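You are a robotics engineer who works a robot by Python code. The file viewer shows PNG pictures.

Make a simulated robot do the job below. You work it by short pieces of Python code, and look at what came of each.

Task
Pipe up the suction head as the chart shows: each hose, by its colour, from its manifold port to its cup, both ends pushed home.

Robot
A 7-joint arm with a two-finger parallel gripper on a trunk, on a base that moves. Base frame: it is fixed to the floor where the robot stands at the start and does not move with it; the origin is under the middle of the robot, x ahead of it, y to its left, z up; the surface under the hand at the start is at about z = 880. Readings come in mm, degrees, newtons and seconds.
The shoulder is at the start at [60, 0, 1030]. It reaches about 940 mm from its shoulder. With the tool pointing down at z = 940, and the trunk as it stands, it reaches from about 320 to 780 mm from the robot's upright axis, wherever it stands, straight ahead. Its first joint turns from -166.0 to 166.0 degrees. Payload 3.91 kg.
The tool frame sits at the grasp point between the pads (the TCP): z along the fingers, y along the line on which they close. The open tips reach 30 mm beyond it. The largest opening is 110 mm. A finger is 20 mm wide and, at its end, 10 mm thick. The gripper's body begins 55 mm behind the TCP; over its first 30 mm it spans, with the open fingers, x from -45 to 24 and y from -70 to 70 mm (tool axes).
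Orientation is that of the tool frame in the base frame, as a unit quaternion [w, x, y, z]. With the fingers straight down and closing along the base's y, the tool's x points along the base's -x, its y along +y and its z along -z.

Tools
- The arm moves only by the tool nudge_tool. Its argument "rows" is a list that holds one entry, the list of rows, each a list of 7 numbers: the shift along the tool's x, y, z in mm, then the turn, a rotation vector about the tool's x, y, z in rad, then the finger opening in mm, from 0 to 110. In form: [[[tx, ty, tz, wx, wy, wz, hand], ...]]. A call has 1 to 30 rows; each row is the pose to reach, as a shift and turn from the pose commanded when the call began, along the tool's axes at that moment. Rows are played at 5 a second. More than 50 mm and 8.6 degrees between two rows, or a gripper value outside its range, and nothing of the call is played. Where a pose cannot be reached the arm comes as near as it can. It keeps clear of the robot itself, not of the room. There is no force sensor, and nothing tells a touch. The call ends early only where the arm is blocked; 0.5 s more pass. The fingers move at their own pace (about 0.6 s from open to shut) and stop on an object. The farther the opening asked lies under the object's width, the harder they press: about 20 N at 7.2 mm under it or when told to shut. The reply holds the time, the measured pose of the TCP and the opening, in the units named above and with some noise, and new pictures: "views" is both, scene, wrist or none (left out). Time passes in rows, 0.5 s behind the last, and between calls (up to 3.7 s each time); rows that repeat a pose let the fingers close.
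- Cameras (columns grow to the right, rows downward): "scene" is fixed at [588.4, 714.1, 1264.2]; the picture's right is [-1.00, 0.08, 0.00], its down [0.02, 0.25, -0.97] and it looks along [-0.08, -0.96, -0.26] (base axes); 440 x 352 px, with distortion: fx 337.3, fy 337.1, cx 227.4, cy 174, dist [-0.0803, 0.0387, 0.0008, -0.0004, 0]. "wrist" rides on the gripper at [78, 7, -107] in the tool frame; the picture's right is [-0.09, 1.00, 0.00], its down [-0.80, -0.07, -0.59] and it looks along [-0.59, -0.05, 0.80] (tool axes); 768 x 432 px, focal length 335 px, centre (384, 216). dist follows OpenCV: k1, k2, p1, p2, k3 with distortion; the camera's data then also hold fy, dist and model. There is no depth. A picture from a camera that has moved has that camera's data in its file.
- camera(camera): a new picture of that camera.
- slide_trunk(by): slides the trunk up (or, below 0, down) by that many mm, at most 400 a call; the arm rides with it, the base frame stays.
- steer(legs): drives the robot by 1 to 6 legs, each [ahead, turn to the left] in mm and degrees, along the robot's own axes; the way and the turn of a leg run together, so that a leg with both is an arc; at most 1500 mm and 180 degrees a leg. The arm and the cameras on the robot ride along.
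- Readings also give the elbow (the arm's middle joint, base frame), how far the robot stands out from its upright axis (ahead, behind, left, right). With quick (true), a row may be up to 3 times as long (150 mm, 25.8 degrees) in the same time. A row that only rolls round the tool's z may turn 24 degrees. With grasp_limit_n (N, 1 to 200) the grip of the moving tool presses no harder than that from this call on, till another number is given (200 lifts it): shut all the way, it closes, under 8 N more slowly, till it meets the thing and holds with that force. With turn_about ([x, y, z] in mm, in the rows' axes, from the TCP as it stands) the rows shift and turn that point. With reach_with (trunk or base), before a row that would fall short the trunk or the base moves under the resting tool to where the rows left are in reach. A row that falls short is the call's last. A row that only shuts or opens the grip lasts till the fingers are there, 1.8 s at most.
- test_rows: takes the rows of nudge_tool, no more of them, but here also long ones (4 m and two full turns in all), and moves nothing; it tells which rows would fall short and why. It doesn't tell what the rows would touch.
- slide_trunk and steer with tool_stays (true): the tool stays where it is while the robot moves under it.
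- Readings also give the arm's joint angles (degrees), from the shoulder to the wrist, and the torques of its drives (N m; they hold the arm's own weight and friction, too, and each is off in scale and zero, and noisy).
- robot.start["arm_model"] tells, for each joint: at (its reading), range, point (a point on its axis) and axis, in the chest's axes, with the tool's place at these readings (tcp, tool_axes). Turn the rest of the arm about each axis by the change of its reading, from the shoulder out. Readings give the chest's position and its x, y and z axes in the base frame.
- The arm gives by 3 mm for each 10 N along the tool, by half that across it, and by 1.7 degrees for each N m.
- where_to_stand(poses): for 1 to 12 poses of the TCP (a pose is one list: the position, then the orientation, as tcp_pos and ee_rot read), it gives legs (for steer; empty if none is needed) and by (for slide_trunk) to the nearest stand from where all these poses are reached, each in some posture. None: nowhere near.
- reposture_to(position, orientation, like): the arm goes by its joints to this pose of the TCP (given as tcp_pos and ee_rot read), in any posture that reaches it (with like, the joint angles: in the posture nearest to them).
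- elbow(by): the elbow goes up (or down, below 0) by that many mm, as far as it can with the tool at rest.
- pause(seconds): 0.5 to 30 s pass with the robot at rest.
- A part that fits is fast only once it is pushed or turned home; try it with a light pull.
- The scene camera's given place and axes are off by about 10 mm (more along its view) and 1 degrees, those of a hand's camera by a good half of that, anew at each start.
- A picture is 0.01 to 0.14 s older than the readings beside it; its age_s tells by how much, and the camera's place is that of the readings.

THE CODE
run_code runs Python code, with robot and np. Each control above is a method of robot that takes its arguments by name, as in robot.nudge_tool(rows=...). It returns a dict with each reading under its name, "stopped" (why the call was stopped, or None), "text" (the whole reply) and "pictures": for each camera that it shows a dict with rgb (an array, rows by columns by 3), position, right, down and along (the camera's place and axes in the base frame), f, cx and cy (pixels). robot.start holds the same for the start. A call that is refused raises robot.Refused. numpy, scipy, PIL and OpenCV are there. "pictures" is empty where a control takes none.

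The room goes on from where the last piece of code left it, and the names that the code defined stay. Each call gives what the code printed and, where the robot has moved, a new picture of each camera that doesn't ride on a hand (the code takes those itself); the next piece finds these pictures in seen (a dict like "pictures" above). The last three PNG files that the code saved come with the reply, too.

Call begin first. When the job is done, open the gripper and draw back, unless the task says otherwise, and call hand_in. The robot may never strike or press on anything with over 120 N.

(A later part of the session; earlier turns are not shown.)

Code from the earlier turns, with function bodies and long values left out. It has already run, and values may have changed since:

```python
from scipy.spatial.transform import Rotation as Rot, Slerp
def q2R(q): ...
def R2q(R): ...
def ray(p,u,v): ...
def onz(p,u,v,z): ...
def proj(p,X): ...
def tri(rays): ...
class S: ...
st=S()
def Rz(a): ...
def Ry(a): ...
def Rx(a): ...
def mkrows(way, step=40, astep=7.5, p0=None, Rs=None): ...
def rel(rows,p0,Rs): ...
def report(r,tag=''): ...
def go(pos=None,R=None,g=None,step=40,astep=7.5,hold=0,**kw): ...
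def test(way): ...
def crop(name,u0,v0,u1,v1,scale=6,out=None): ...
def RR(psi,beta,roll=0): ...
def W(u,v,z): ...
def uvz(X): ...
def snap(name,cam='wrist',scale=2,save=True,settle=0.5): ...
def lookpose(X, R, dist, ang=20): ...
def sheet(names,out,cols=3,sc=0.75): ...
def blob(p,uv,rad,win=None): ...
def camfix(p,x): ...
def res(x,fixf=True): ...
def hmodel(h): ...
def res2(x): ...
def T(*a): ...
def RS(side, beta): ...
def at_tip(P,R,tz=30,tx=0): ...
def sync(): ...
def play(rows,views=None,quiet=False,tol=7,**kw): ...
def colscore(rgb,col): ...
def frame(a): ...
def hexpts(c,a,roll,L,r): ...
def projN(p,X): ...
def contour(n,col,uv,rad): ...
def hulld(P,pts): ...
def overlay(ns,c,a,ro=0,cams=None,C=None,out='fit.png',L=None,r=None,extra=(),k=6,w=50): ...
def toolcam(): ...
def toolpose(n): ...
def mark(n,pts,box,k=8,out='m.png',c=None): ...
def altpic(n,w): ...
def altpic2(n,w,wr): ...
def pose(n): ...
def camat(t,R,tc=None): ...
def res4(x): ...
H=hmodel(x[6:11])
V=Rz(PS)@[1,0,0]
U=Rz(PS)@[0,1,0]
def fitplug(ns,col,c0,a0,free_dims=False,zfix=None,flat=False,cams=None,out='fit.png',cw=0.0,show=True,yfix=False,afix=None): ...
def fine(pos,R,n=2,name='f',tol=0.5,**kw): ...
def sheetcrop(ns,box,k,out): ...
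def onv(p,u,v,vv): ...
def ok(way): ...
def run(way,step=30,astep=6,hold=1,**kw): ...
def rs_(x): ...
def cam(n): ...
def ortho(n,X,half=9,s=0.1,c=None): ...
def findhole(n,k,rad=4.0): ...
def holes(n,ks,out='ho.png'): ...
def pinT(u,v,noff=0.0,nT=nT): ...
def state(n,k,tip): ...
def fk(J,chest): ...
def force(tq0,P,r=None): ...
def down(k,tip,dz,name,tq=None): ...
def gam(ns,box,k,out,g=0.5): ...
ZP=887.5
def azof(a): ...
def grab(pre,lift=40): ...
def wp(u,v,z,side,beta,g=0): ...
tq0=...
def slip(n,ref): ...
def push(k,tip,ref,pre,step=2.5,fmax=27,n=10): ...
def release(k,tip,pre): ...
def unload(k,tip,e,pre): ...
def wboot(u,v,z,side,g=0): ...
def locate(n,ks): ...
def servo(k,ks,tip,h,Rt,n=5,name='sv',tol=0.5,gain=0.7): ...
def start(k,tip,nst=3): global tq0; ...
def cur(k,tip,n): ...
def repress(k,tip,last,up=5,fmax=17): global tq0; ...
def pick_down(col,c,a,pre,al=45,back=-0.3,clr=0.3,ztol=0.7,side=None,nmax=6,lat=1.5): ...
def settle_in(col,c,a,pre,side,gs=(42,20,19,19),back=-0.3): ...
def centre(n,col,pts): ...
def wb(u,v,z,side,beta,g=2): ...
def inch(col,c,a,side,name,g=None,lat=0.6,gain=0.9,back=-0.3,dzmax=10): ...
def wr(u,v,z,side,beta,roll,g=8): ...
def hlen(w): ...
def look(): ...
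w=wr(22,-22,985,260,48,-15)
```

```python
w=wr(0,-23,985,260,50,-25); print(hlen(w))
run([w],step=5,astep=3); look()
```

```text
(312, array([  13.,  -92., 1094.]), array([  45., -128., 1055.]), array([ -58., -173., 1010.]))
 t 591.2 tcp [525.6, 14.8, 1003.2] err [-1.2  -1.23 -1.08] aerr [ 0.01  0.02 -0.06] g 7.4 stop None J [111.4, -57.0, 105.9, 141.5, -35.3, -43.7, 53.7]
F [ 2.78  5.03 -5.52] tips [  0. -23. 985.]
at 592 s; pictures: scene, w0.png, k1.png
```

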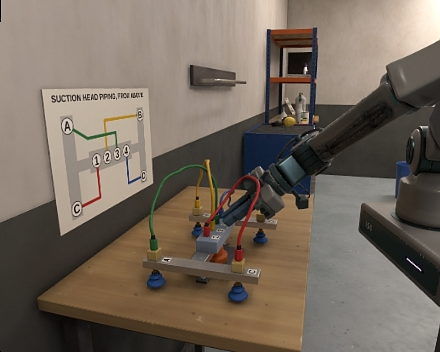

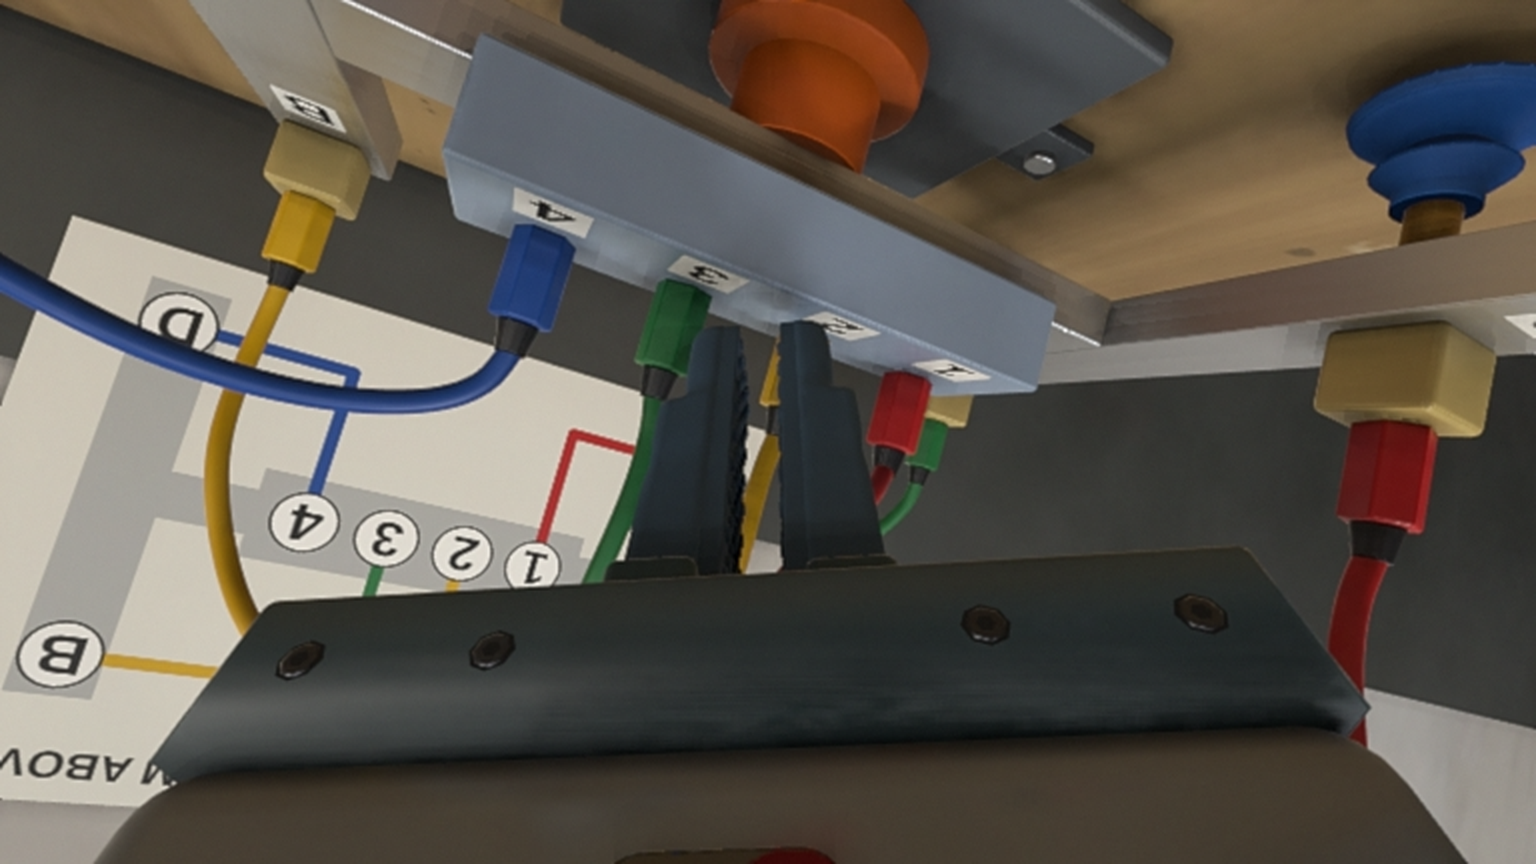

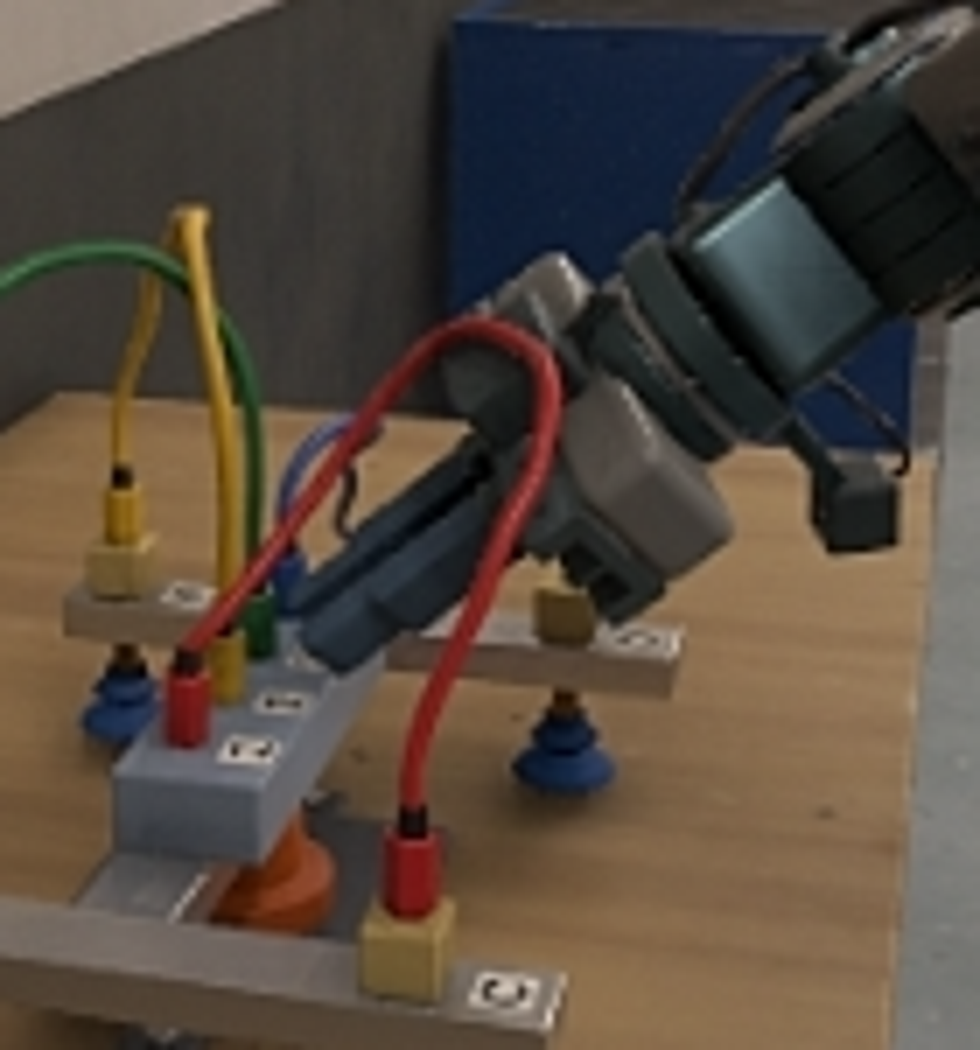

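```python
w=wr(-20,-25,986,262,48,-30); print(hlen(w))
run([w],step=5,astep=3); look(); print(uvz(np.array(st.last['elbow'])))
```

```text
(331, array([  -1.,  -91., 1095.]), array([  28., -129., 1056.]), array([ -79., -173., 1018.]))
 t 593.0 tcp [517.9, -1.3, 1004.7] err [-1.28  0.26 -1.37] aerr [0.16 0.26 0.02] g 7.4 stop None J [112.9, -55.9, 104.3, 142.1, -40.2, -43.5, 51.1]
F [ 2.52  3.57 -4.3 ] tips [-20. -25. 986.]
[ 146.22 -423.01 1336.3 ]
at 594 s; pictures: scene, w0.png, k1.png
```

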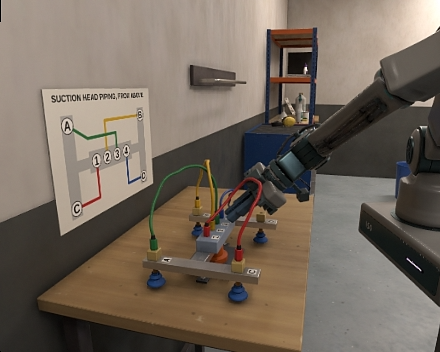

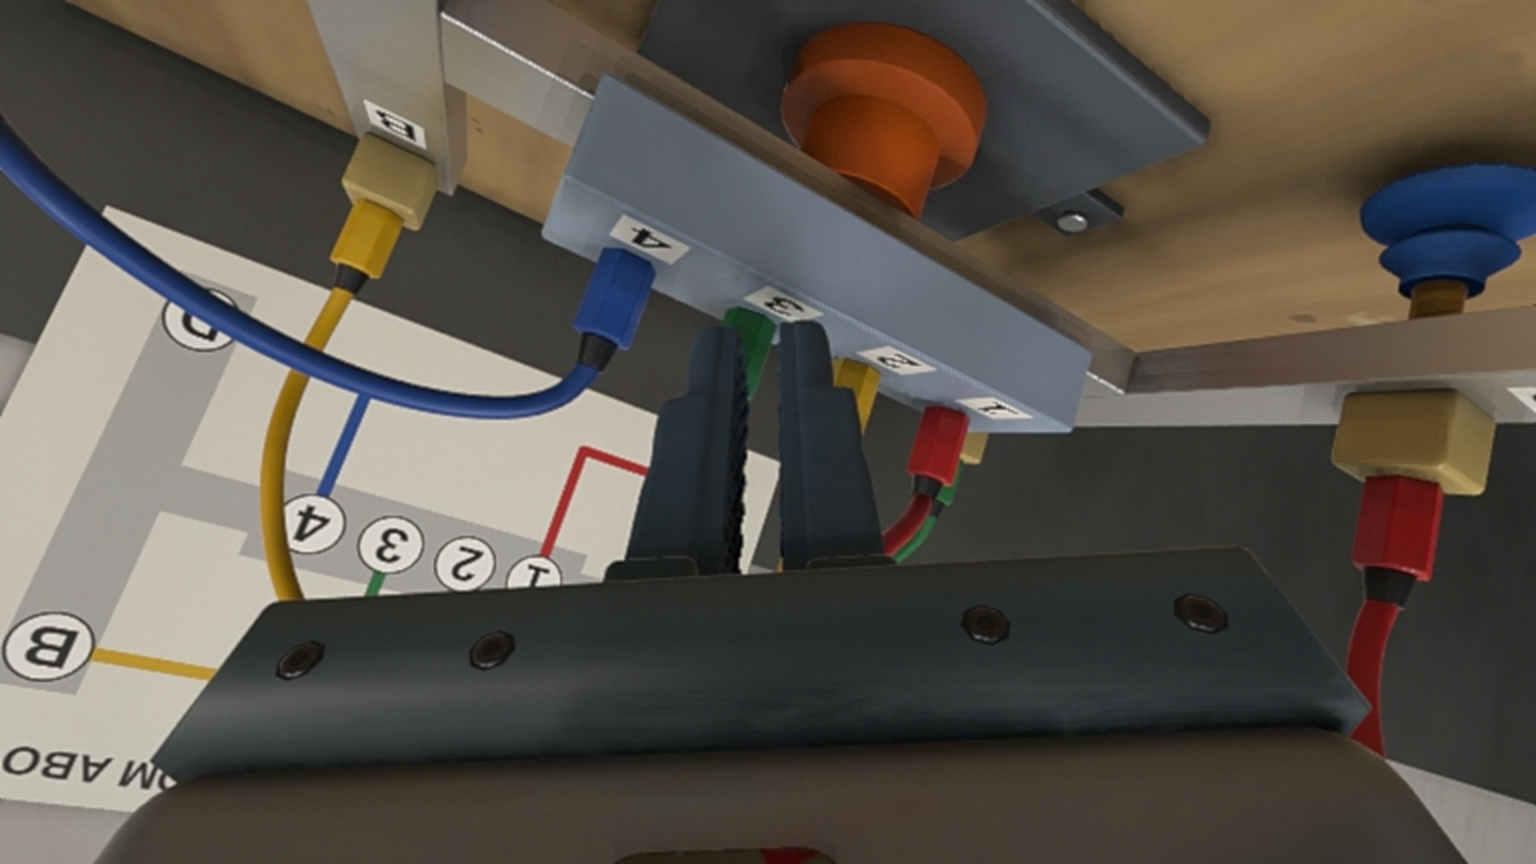

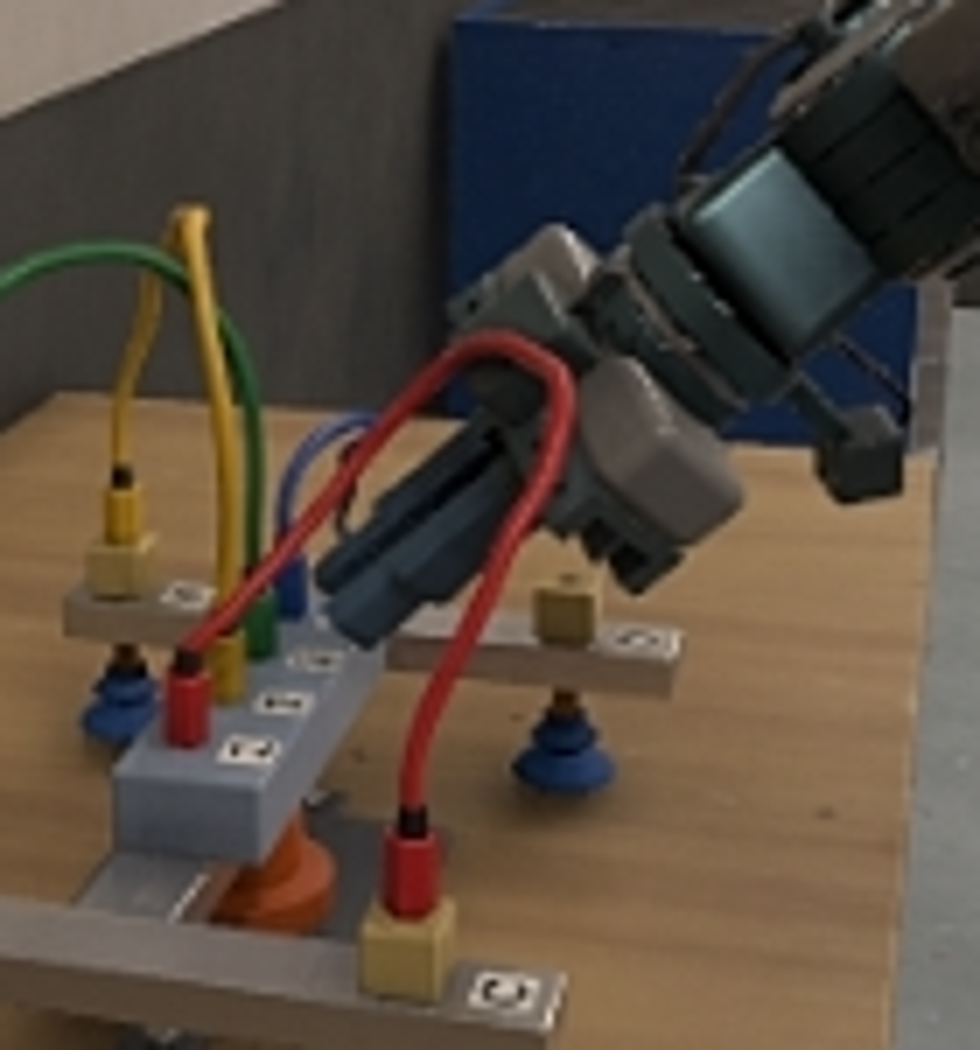

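```python
w=wr(-32,-40,1005,262,42,-30)
run([w],step=5,astep=3); look(); print(uvz(np.array(st.last['elbow'])))
```

```text
t 595.3 tcp [501.0, -10.2, 1026.7] err [-2.26 -1.78 -0.59] aerr [0.03 0.19 0.07] g 7.4 stop None J [112.1, -46.2, 100.8, 141.8, -55.9, -36.6, 55.9]
F [ 0.55 -0.34 -0.14] tips [ -32.  -40. 1005.]
[ 105.79 -426.37 1385.9 ]
at 596 s; pictures: scene, w0.png, k1.png
```

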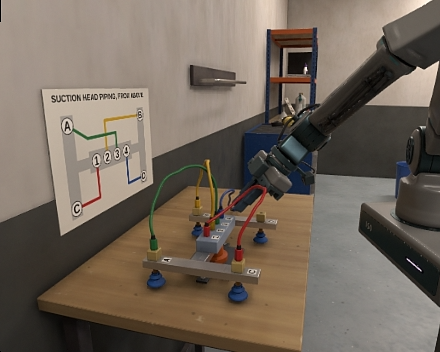

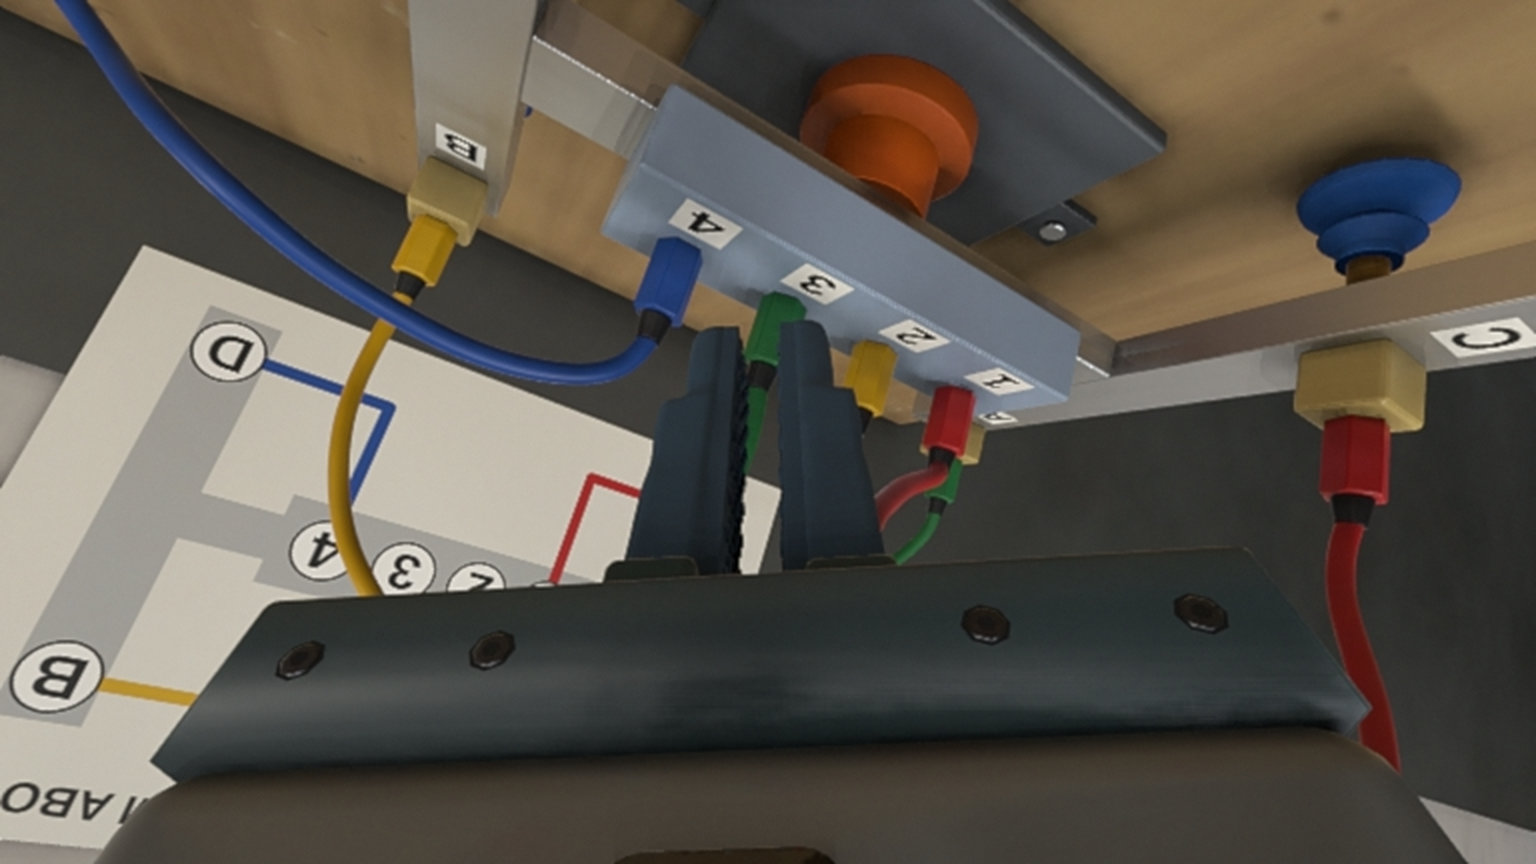

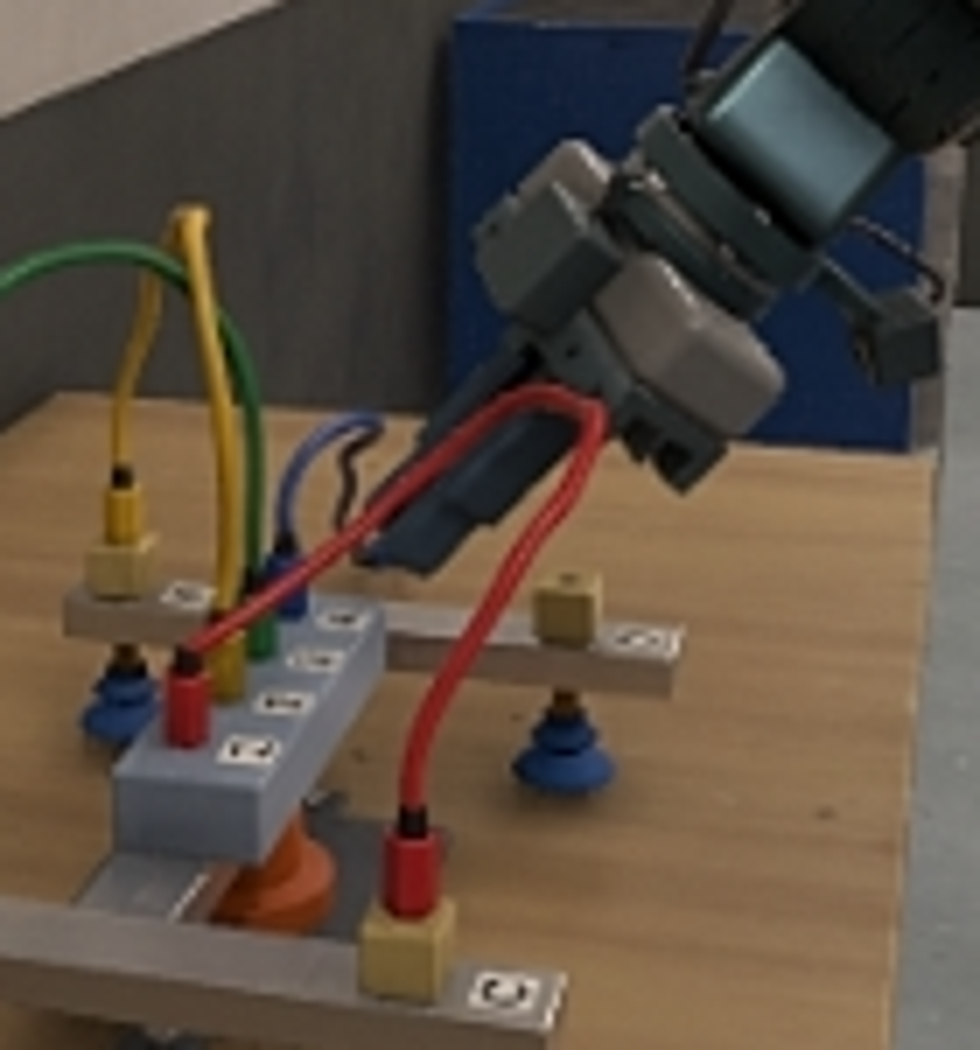

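```python
run([wr(-50,-55,1045,262,36,-25),wr(-70,-70,1120,262,25,0)],step=10,astep=4); look(); print(uvz(np.array(st.last['elbow'])))
```

```text
t 599.2 tcp [467.7, -37.5, 1145.6] err [-2.04 -1.56 -1.59] aerr [-0.1   0.29  0.01] g 7.4 stop None J [101.9, -37.7, 74.8, 129.2, -121.2, -49.3, 132.8]
F [ 0.59 -1.25  0.63] tips [ -70.  -70. 1120.]
[  55.49 -472.35 1435.1 ]
at 600 s; pictures: scene, w0.png, k1.png
```

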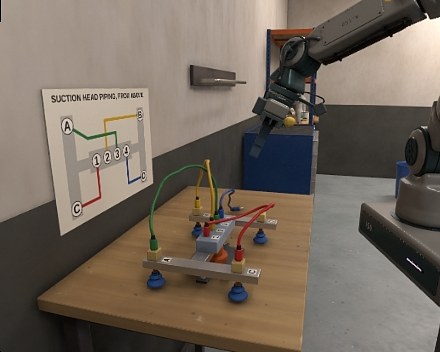

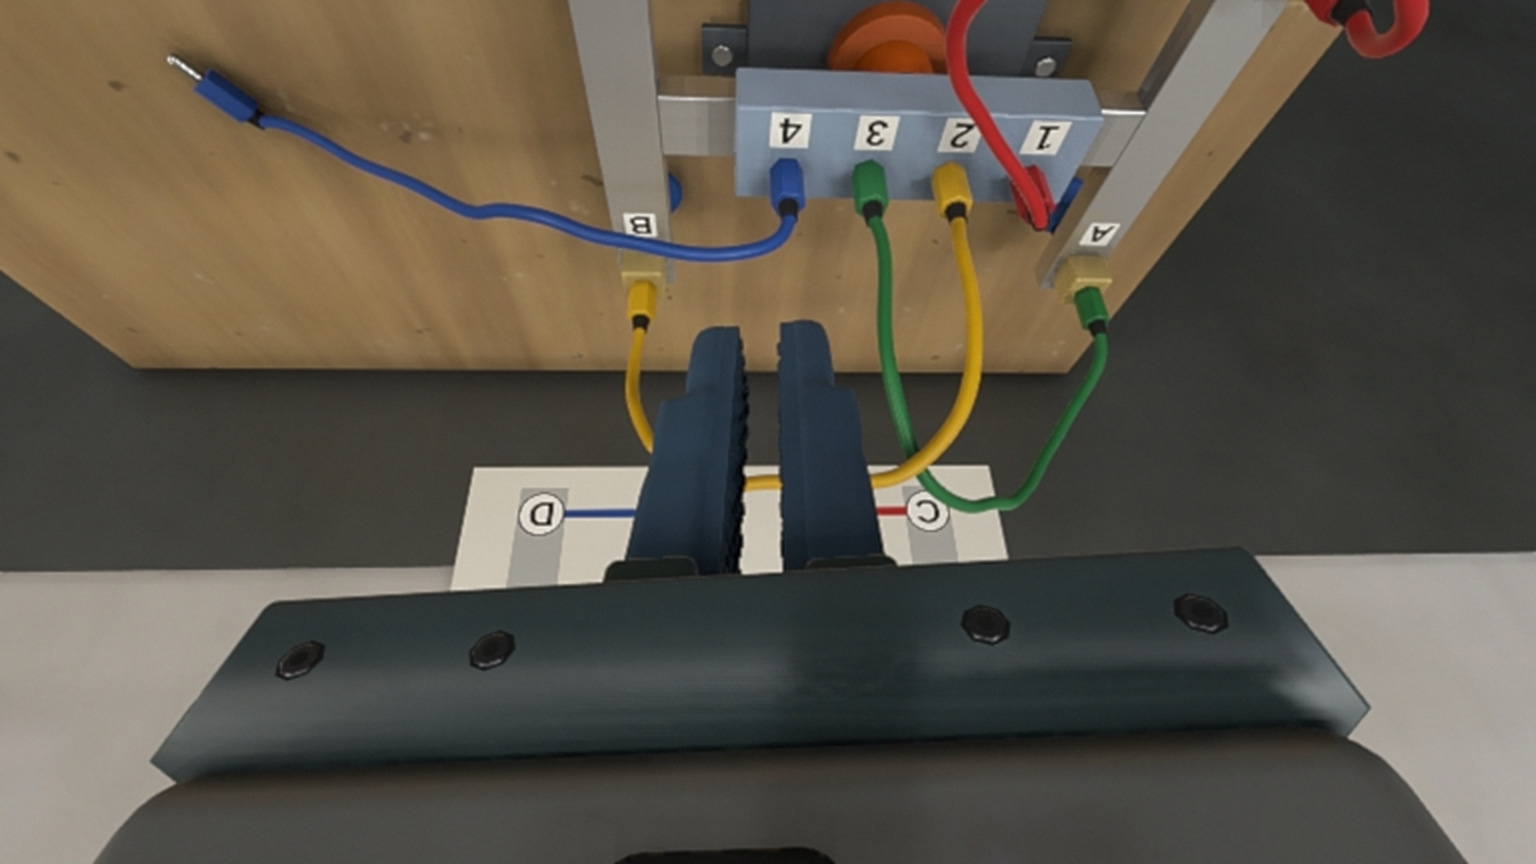

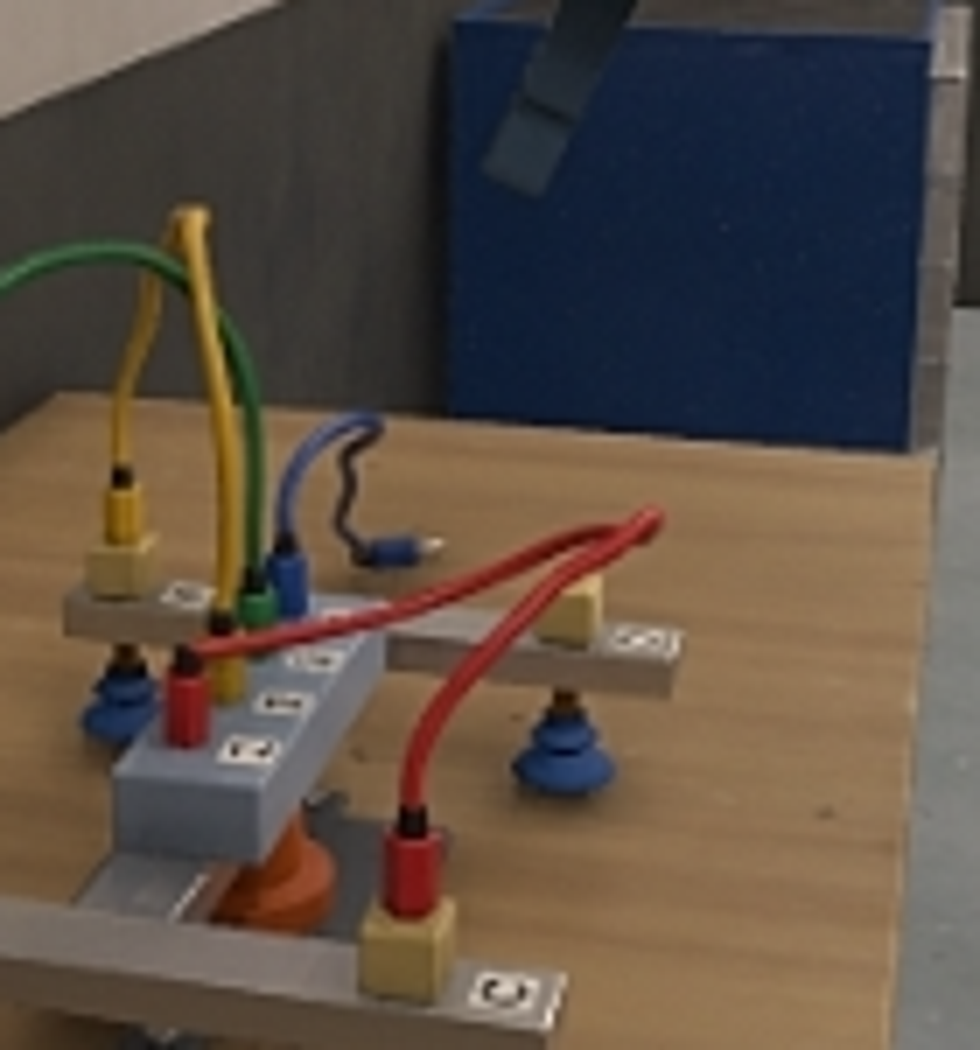

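```python
run([wp(-130,-90,1170,250,10,28),wp(-270,-70,1180,235,0,28)],step=30,astep=6)
print(st.last['joint angles'])
w=wp(-300,-20,1150,235,-15,28)
q=Rot.from_matrix(w[1]).as_quat(); q=[q[3],q[0],q[1],q[2]]
try:
    r=robot.reposture_to(position=list(map(float,w[0])),orientation=list(map(float,q)),like=[-25,10,-15,100,0,60,20]); print(r['text']); st.last=r; sync()
except robot.Refused as ex: print('refused',ex)
snap('w0')
```

```text
t 602.3 tcp [417.8, -229.5, 1209.0] err [ 1.03 -2.12 -1.  ] aerr [0.2  0.26 0.19] g 27.6 stop None J [147.3, -31.8, 90.2, 103.7, -147.6, -78.6, 99.5]
[147.3, -31.8, 90.2, 103.7, -147.6, -78.6, 99.5]
time_s: 607.1
tcp_pos: [461.2, -271.3, 1179.0]
ee_rot: [-0.128, -0.138, 0.982, -0.019]
gripper_width: 27.6
joint angles: [36.5, 22.4, 9.4, 88.8, -14.0, 80.2, -39.6]
joint torques: [0.08, -17.66, 0.8, -5.74, -0.17, 0.18, 0.0]
elbow: [208.8, -102.4, 1467.5]
trunk travel left (down, up): [-575.0, 35.0]
robot x, y, heading: [2.1, -4.7, -0.1]
stands out: [571.0, 250.0, 258.0, 326.0]
chest position: [-0.3, 0.2, 1129.9]
chest axes: [[1.0, 0.0, 0.0], [0.0, 1.0, -0.0001], [0.0, 0.0001, 1.0]]
at 608 s; pictures: scene, w0.png
```

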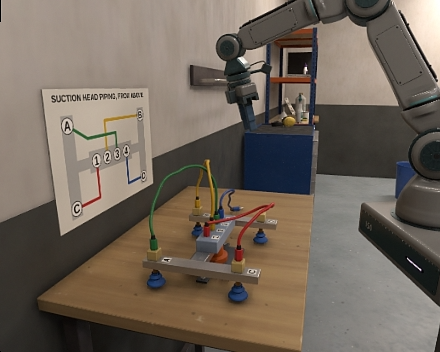

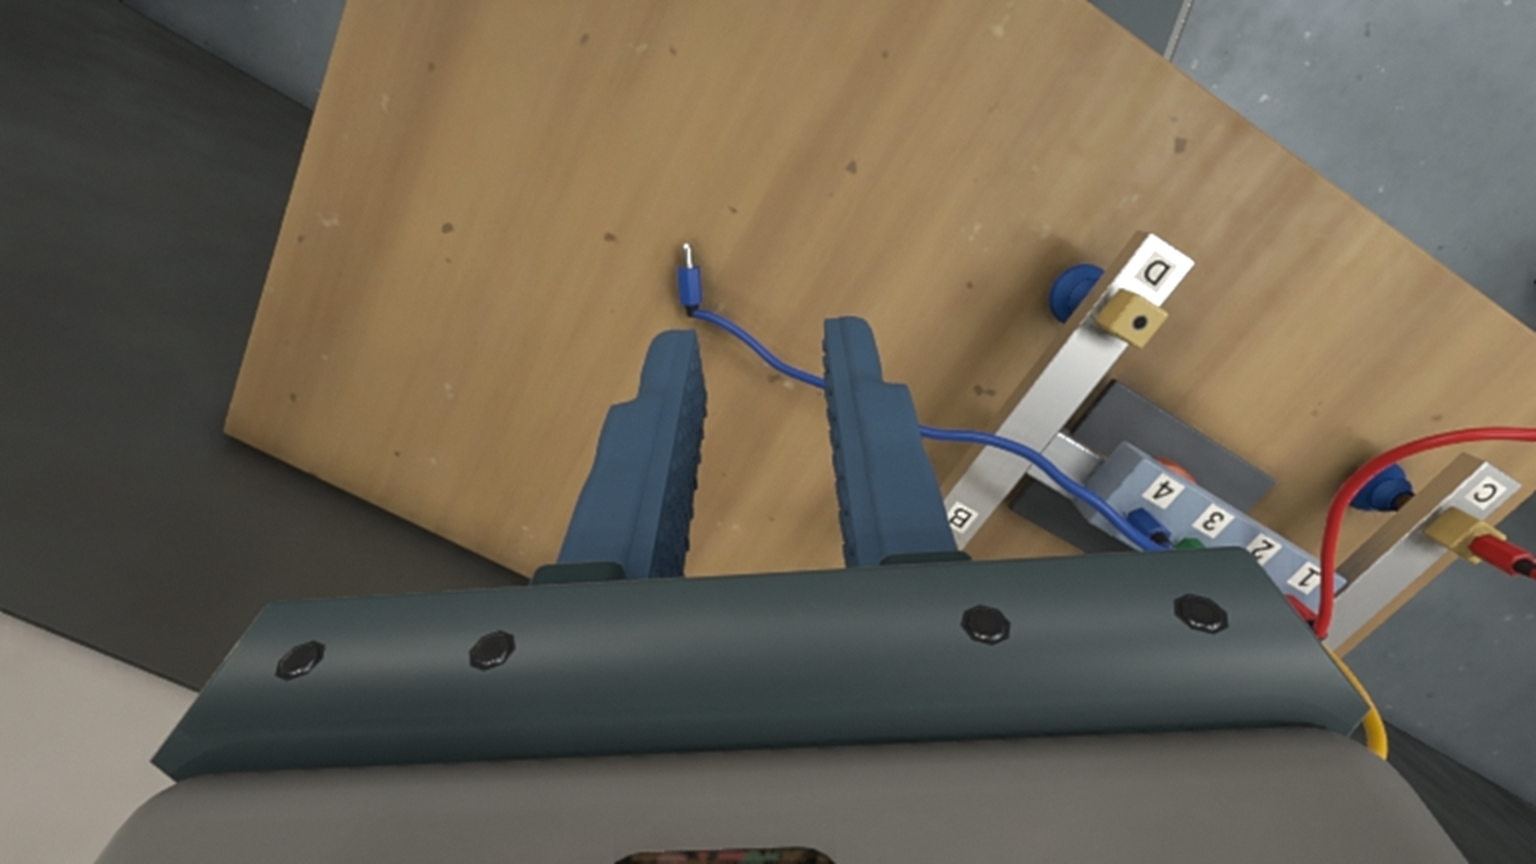

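```python
c0=onz(cam('w0'),344.5,143,ZP); print(uvz(c0))
a0=np.cos(np.radians(235))*U+np.sin(np.radians(235))*V
c,a,ro=fitplug(['w0'],'blue',c0,a0,zfix=ZP,flat=True,show=False)
cu=uvz(c); az=azof(a); print(az)
print(ok([wp(cu[0],cu[1],1000,az,-35,28),wp(cu[0],cu[1],888,az,-45,28)]))
run([wp(cu[0],cu[1],1000,az,-35,28),wp(cu[0]+3,cu[1]+4,925,az,-45,28)],step=25,astep=5)
snap('w1'); snap('s0',cam='scene')
c,a,ro=fitplug(['w1'],'blue',c,a,zfix=ZP,flat=True)
```

```text
[-334.2    32.02  887.5 ]
c [-333.82   32.62  887.5 ] a(uvz) [-0.536, -0.844, 0.0] az -122.4 el 0.0 roll 8 L 21.00 r 7.40 mad 0.09
-122.38719990295802
True
 t 610.6 tcp [518.1, -313.3, 946.5] err [-0.18  1.54  0.29] aerr [-0.07  0.12 -0.22] g 27.6 stop None J [25.3, 63.5, 0.7, 62.3, -26.5, 92.5, -29.7]
c [-333.35   30.59  887.5 ] a(uvz) [-0.537, -0.844, -0.0] az -122.5 el -0.0 roll 5 L 21.00 r 7.40 mad 0.13
at 611 s; pictures: scene, w1.png, s0.png, fit.png
```

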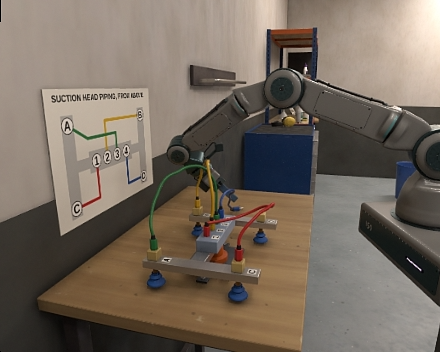

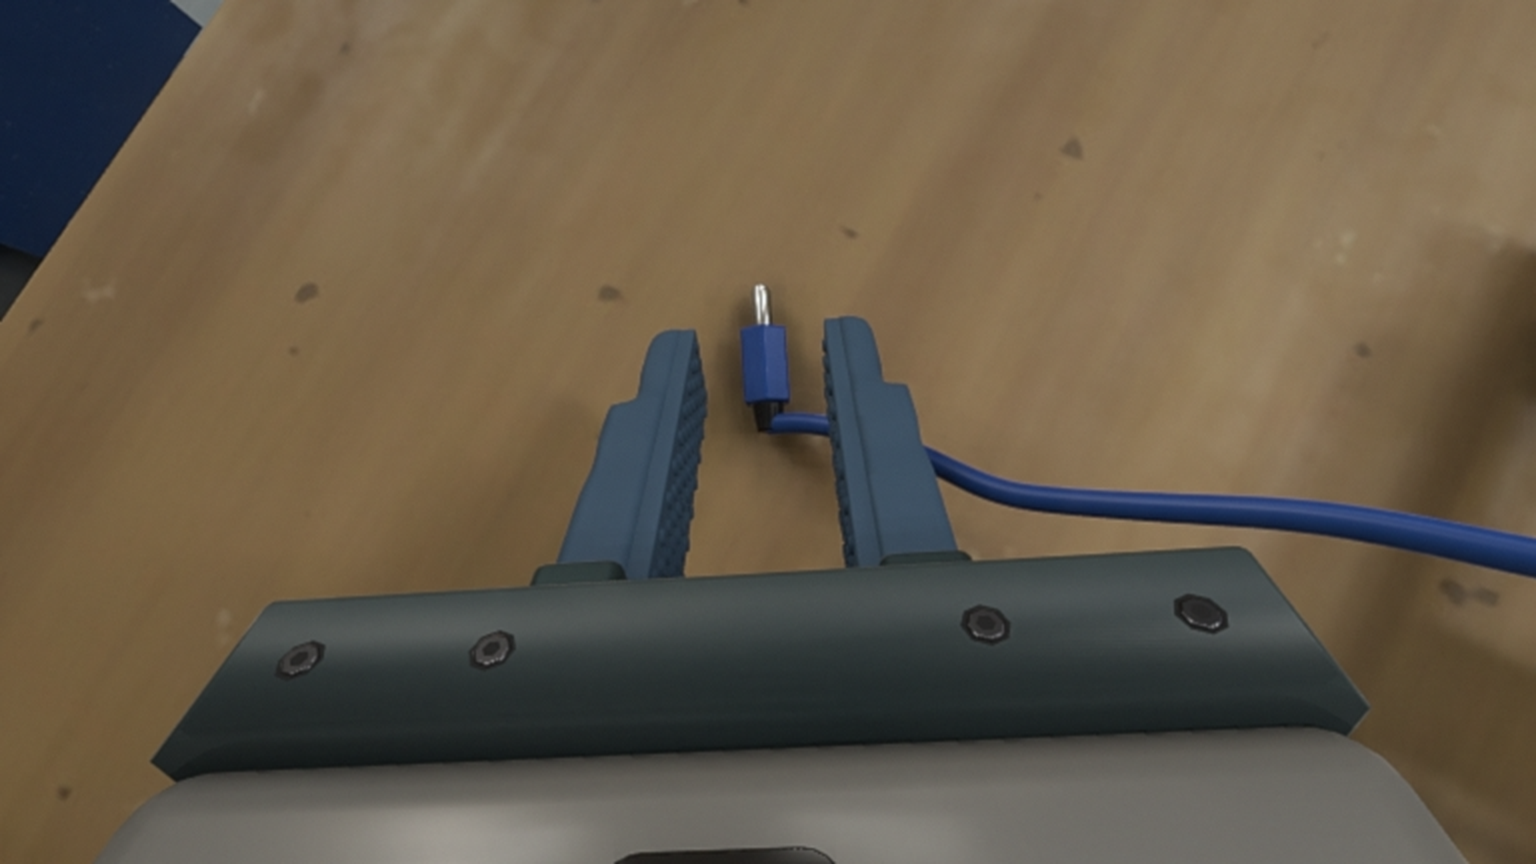

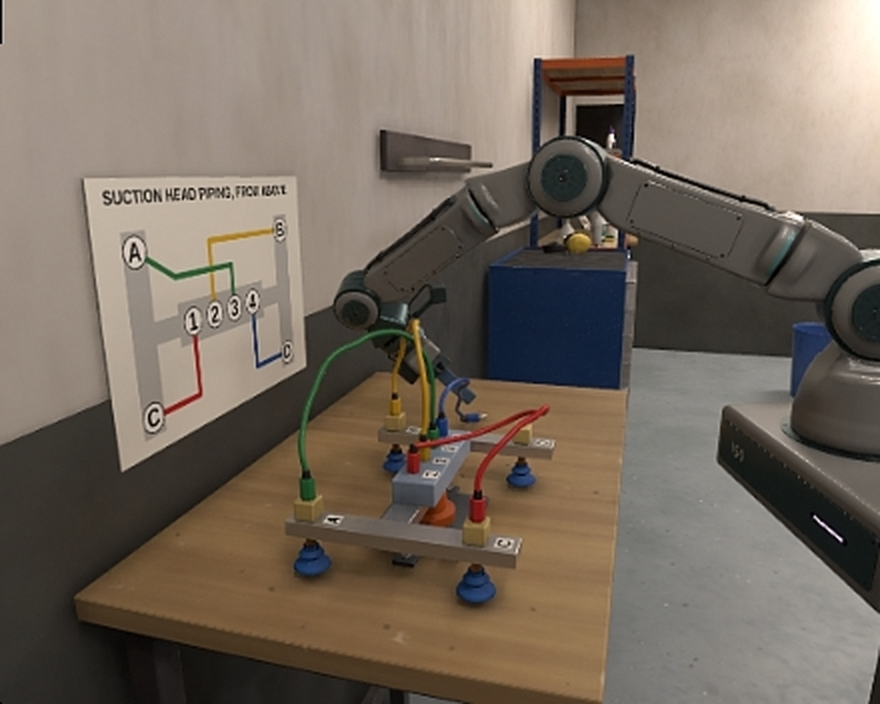

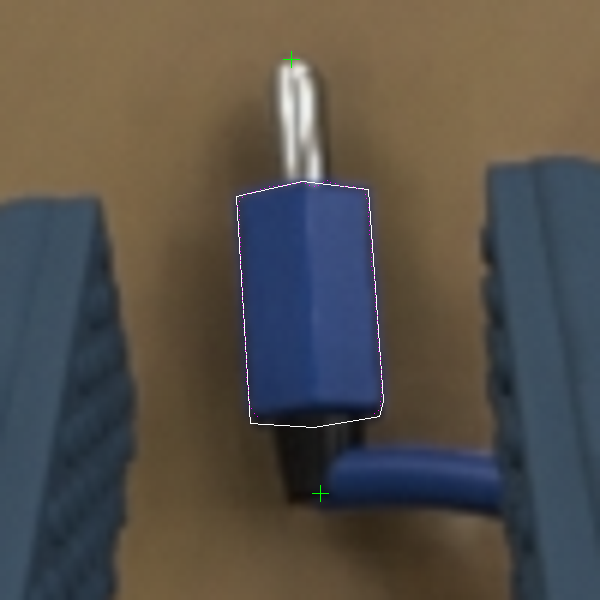

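```python
st.ln='w1'; tq0=np.array(st.last['joint torques'])
side=azof(a)
run([wp(uvz(c)[0]+1,uvz(c)[1]+1,897,side,-45,24)],step=8); snap('w2',save=False); st.ln='w2'
c,a,ro=fitplug(['w2'],'blue',c,a,zfix=ZP,flat=True,show=False)
c,a=inch('blue',c,a,side,'w3',gain=0.85)
gam(['w2','w3'],(325,110,455,250),6,'k1.png',0.8)
```

```text
t 612.6 tcp [513.2, -314.6, 918.2] err [ 0.19  0.02 -0.01] aerr [ 0.04  0.09 -0.36] g 23.5 stop None J [25.6, 65.4, 0.5, 63.7, -26.5, 89.4, -28.6]
c [-335.22   32.33  887.5 ] a(uvz) [-0.532, -0.846, 0.0] az -122.2 el 0.0 roll 1 L 21.00 r 7.40 mad 0.13
c [-336.81   31.97  887.5 ] a(uvz) [-0.51, -0.86, 0.0] az -120.6 el 0.0 roll 16 L 21.00 r 7.40 mad 0.20
  need a 1.82 lat 4.18 z -1.75 tips [-332.47   31.01  889.12]
at 614 s; pictures: scene, w3.png, fit.png, k1.png
```

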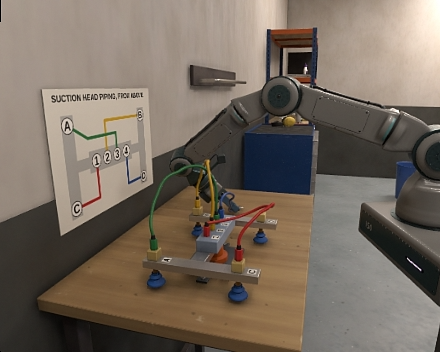

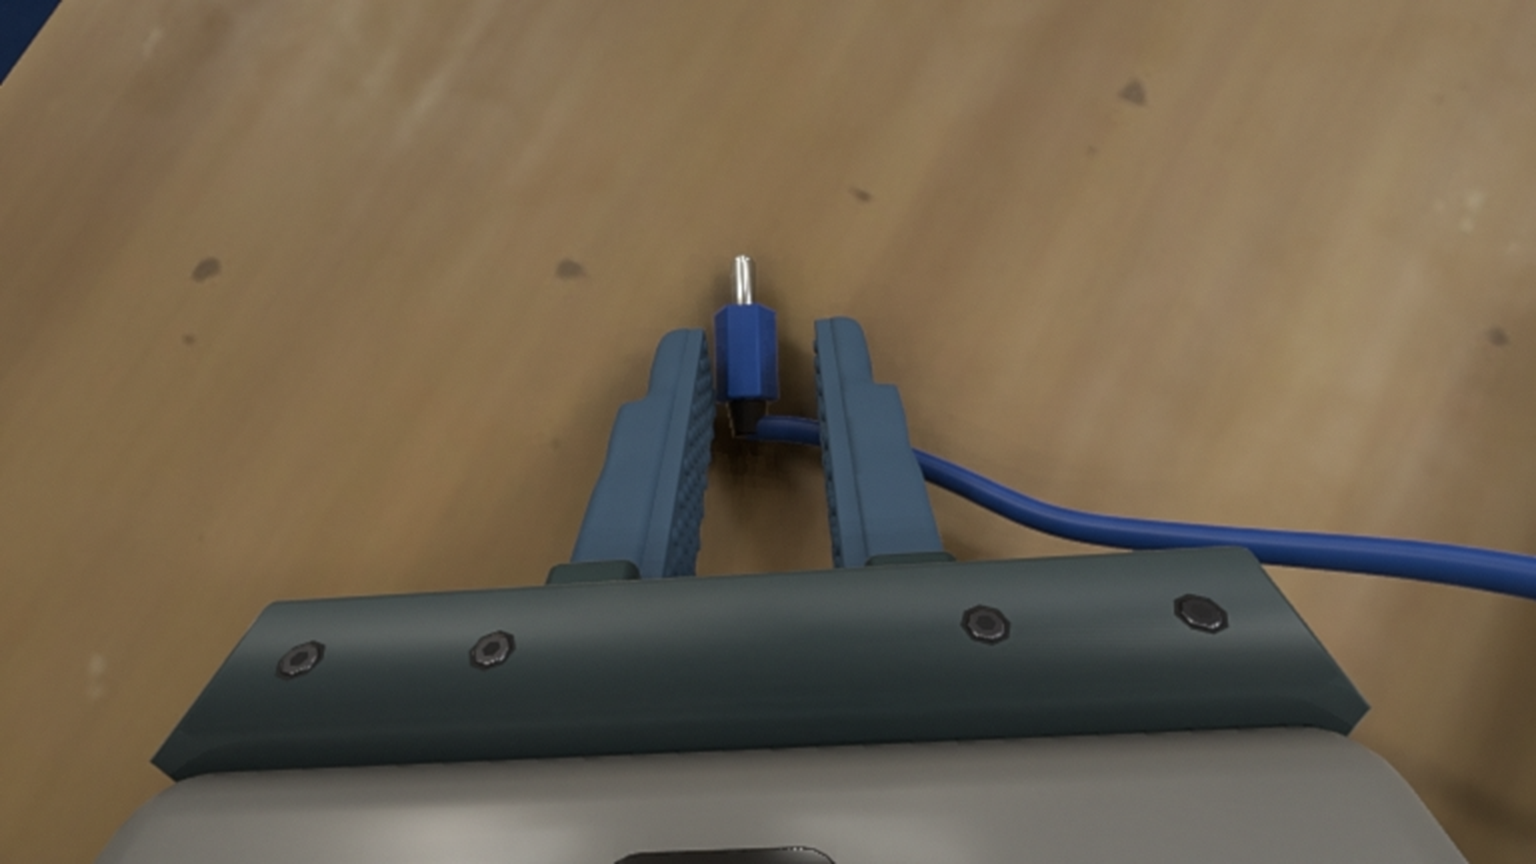

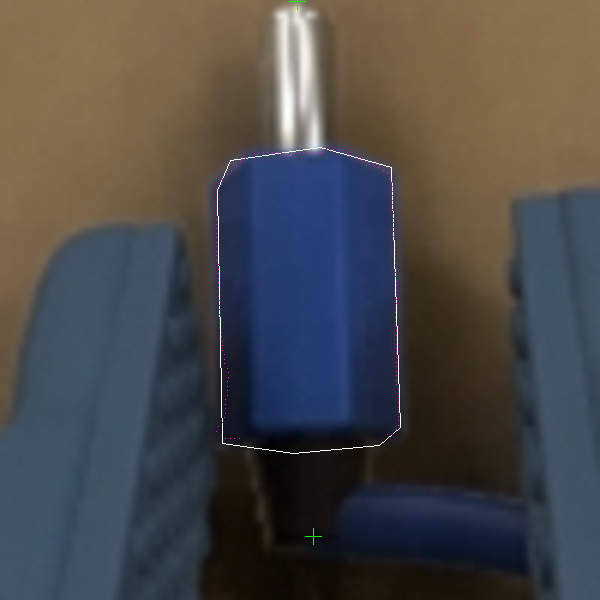

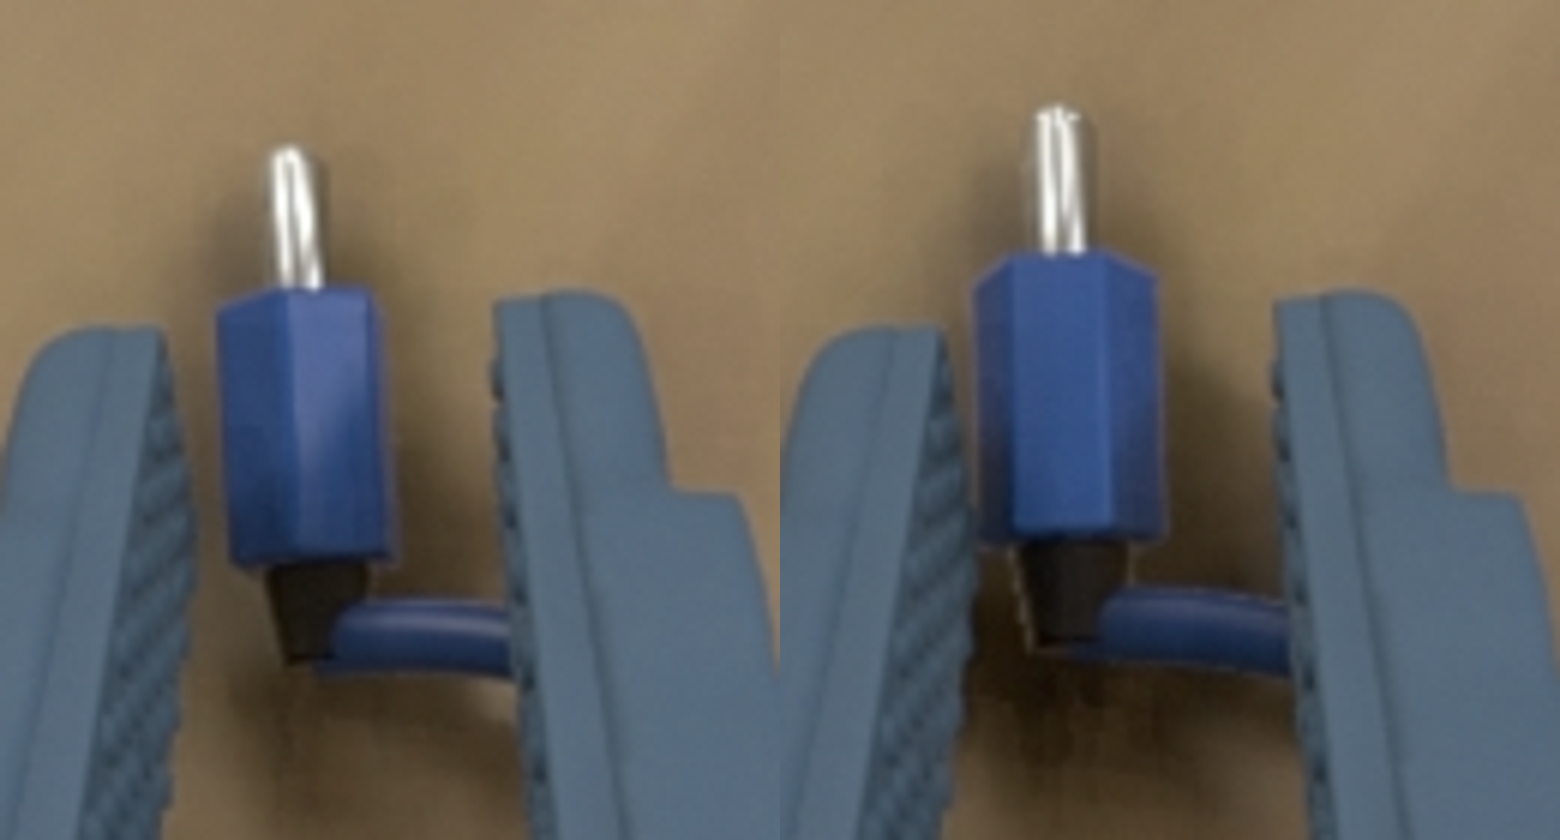

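```python
c,a=inch('blue',c,a,side,'w4',gain=0.95,lat=0.5)
gam(['w3','w4'],(325,110,455,250),6,'k1.png',0.8)
```

```text
c [-337.06   32.41  887.5 ] a(uvz) [-0.504, -0.864, 0.0] az -120.3 el 0.0 roll 8 L 21.00 r 7.40 mad 0.19
  need a 0.16 lat 3.63 z 0.23 tips [-334.07   30.34  887.14]
at 615 s; pictures: scene, w4.png, fit.png, k1.png
```

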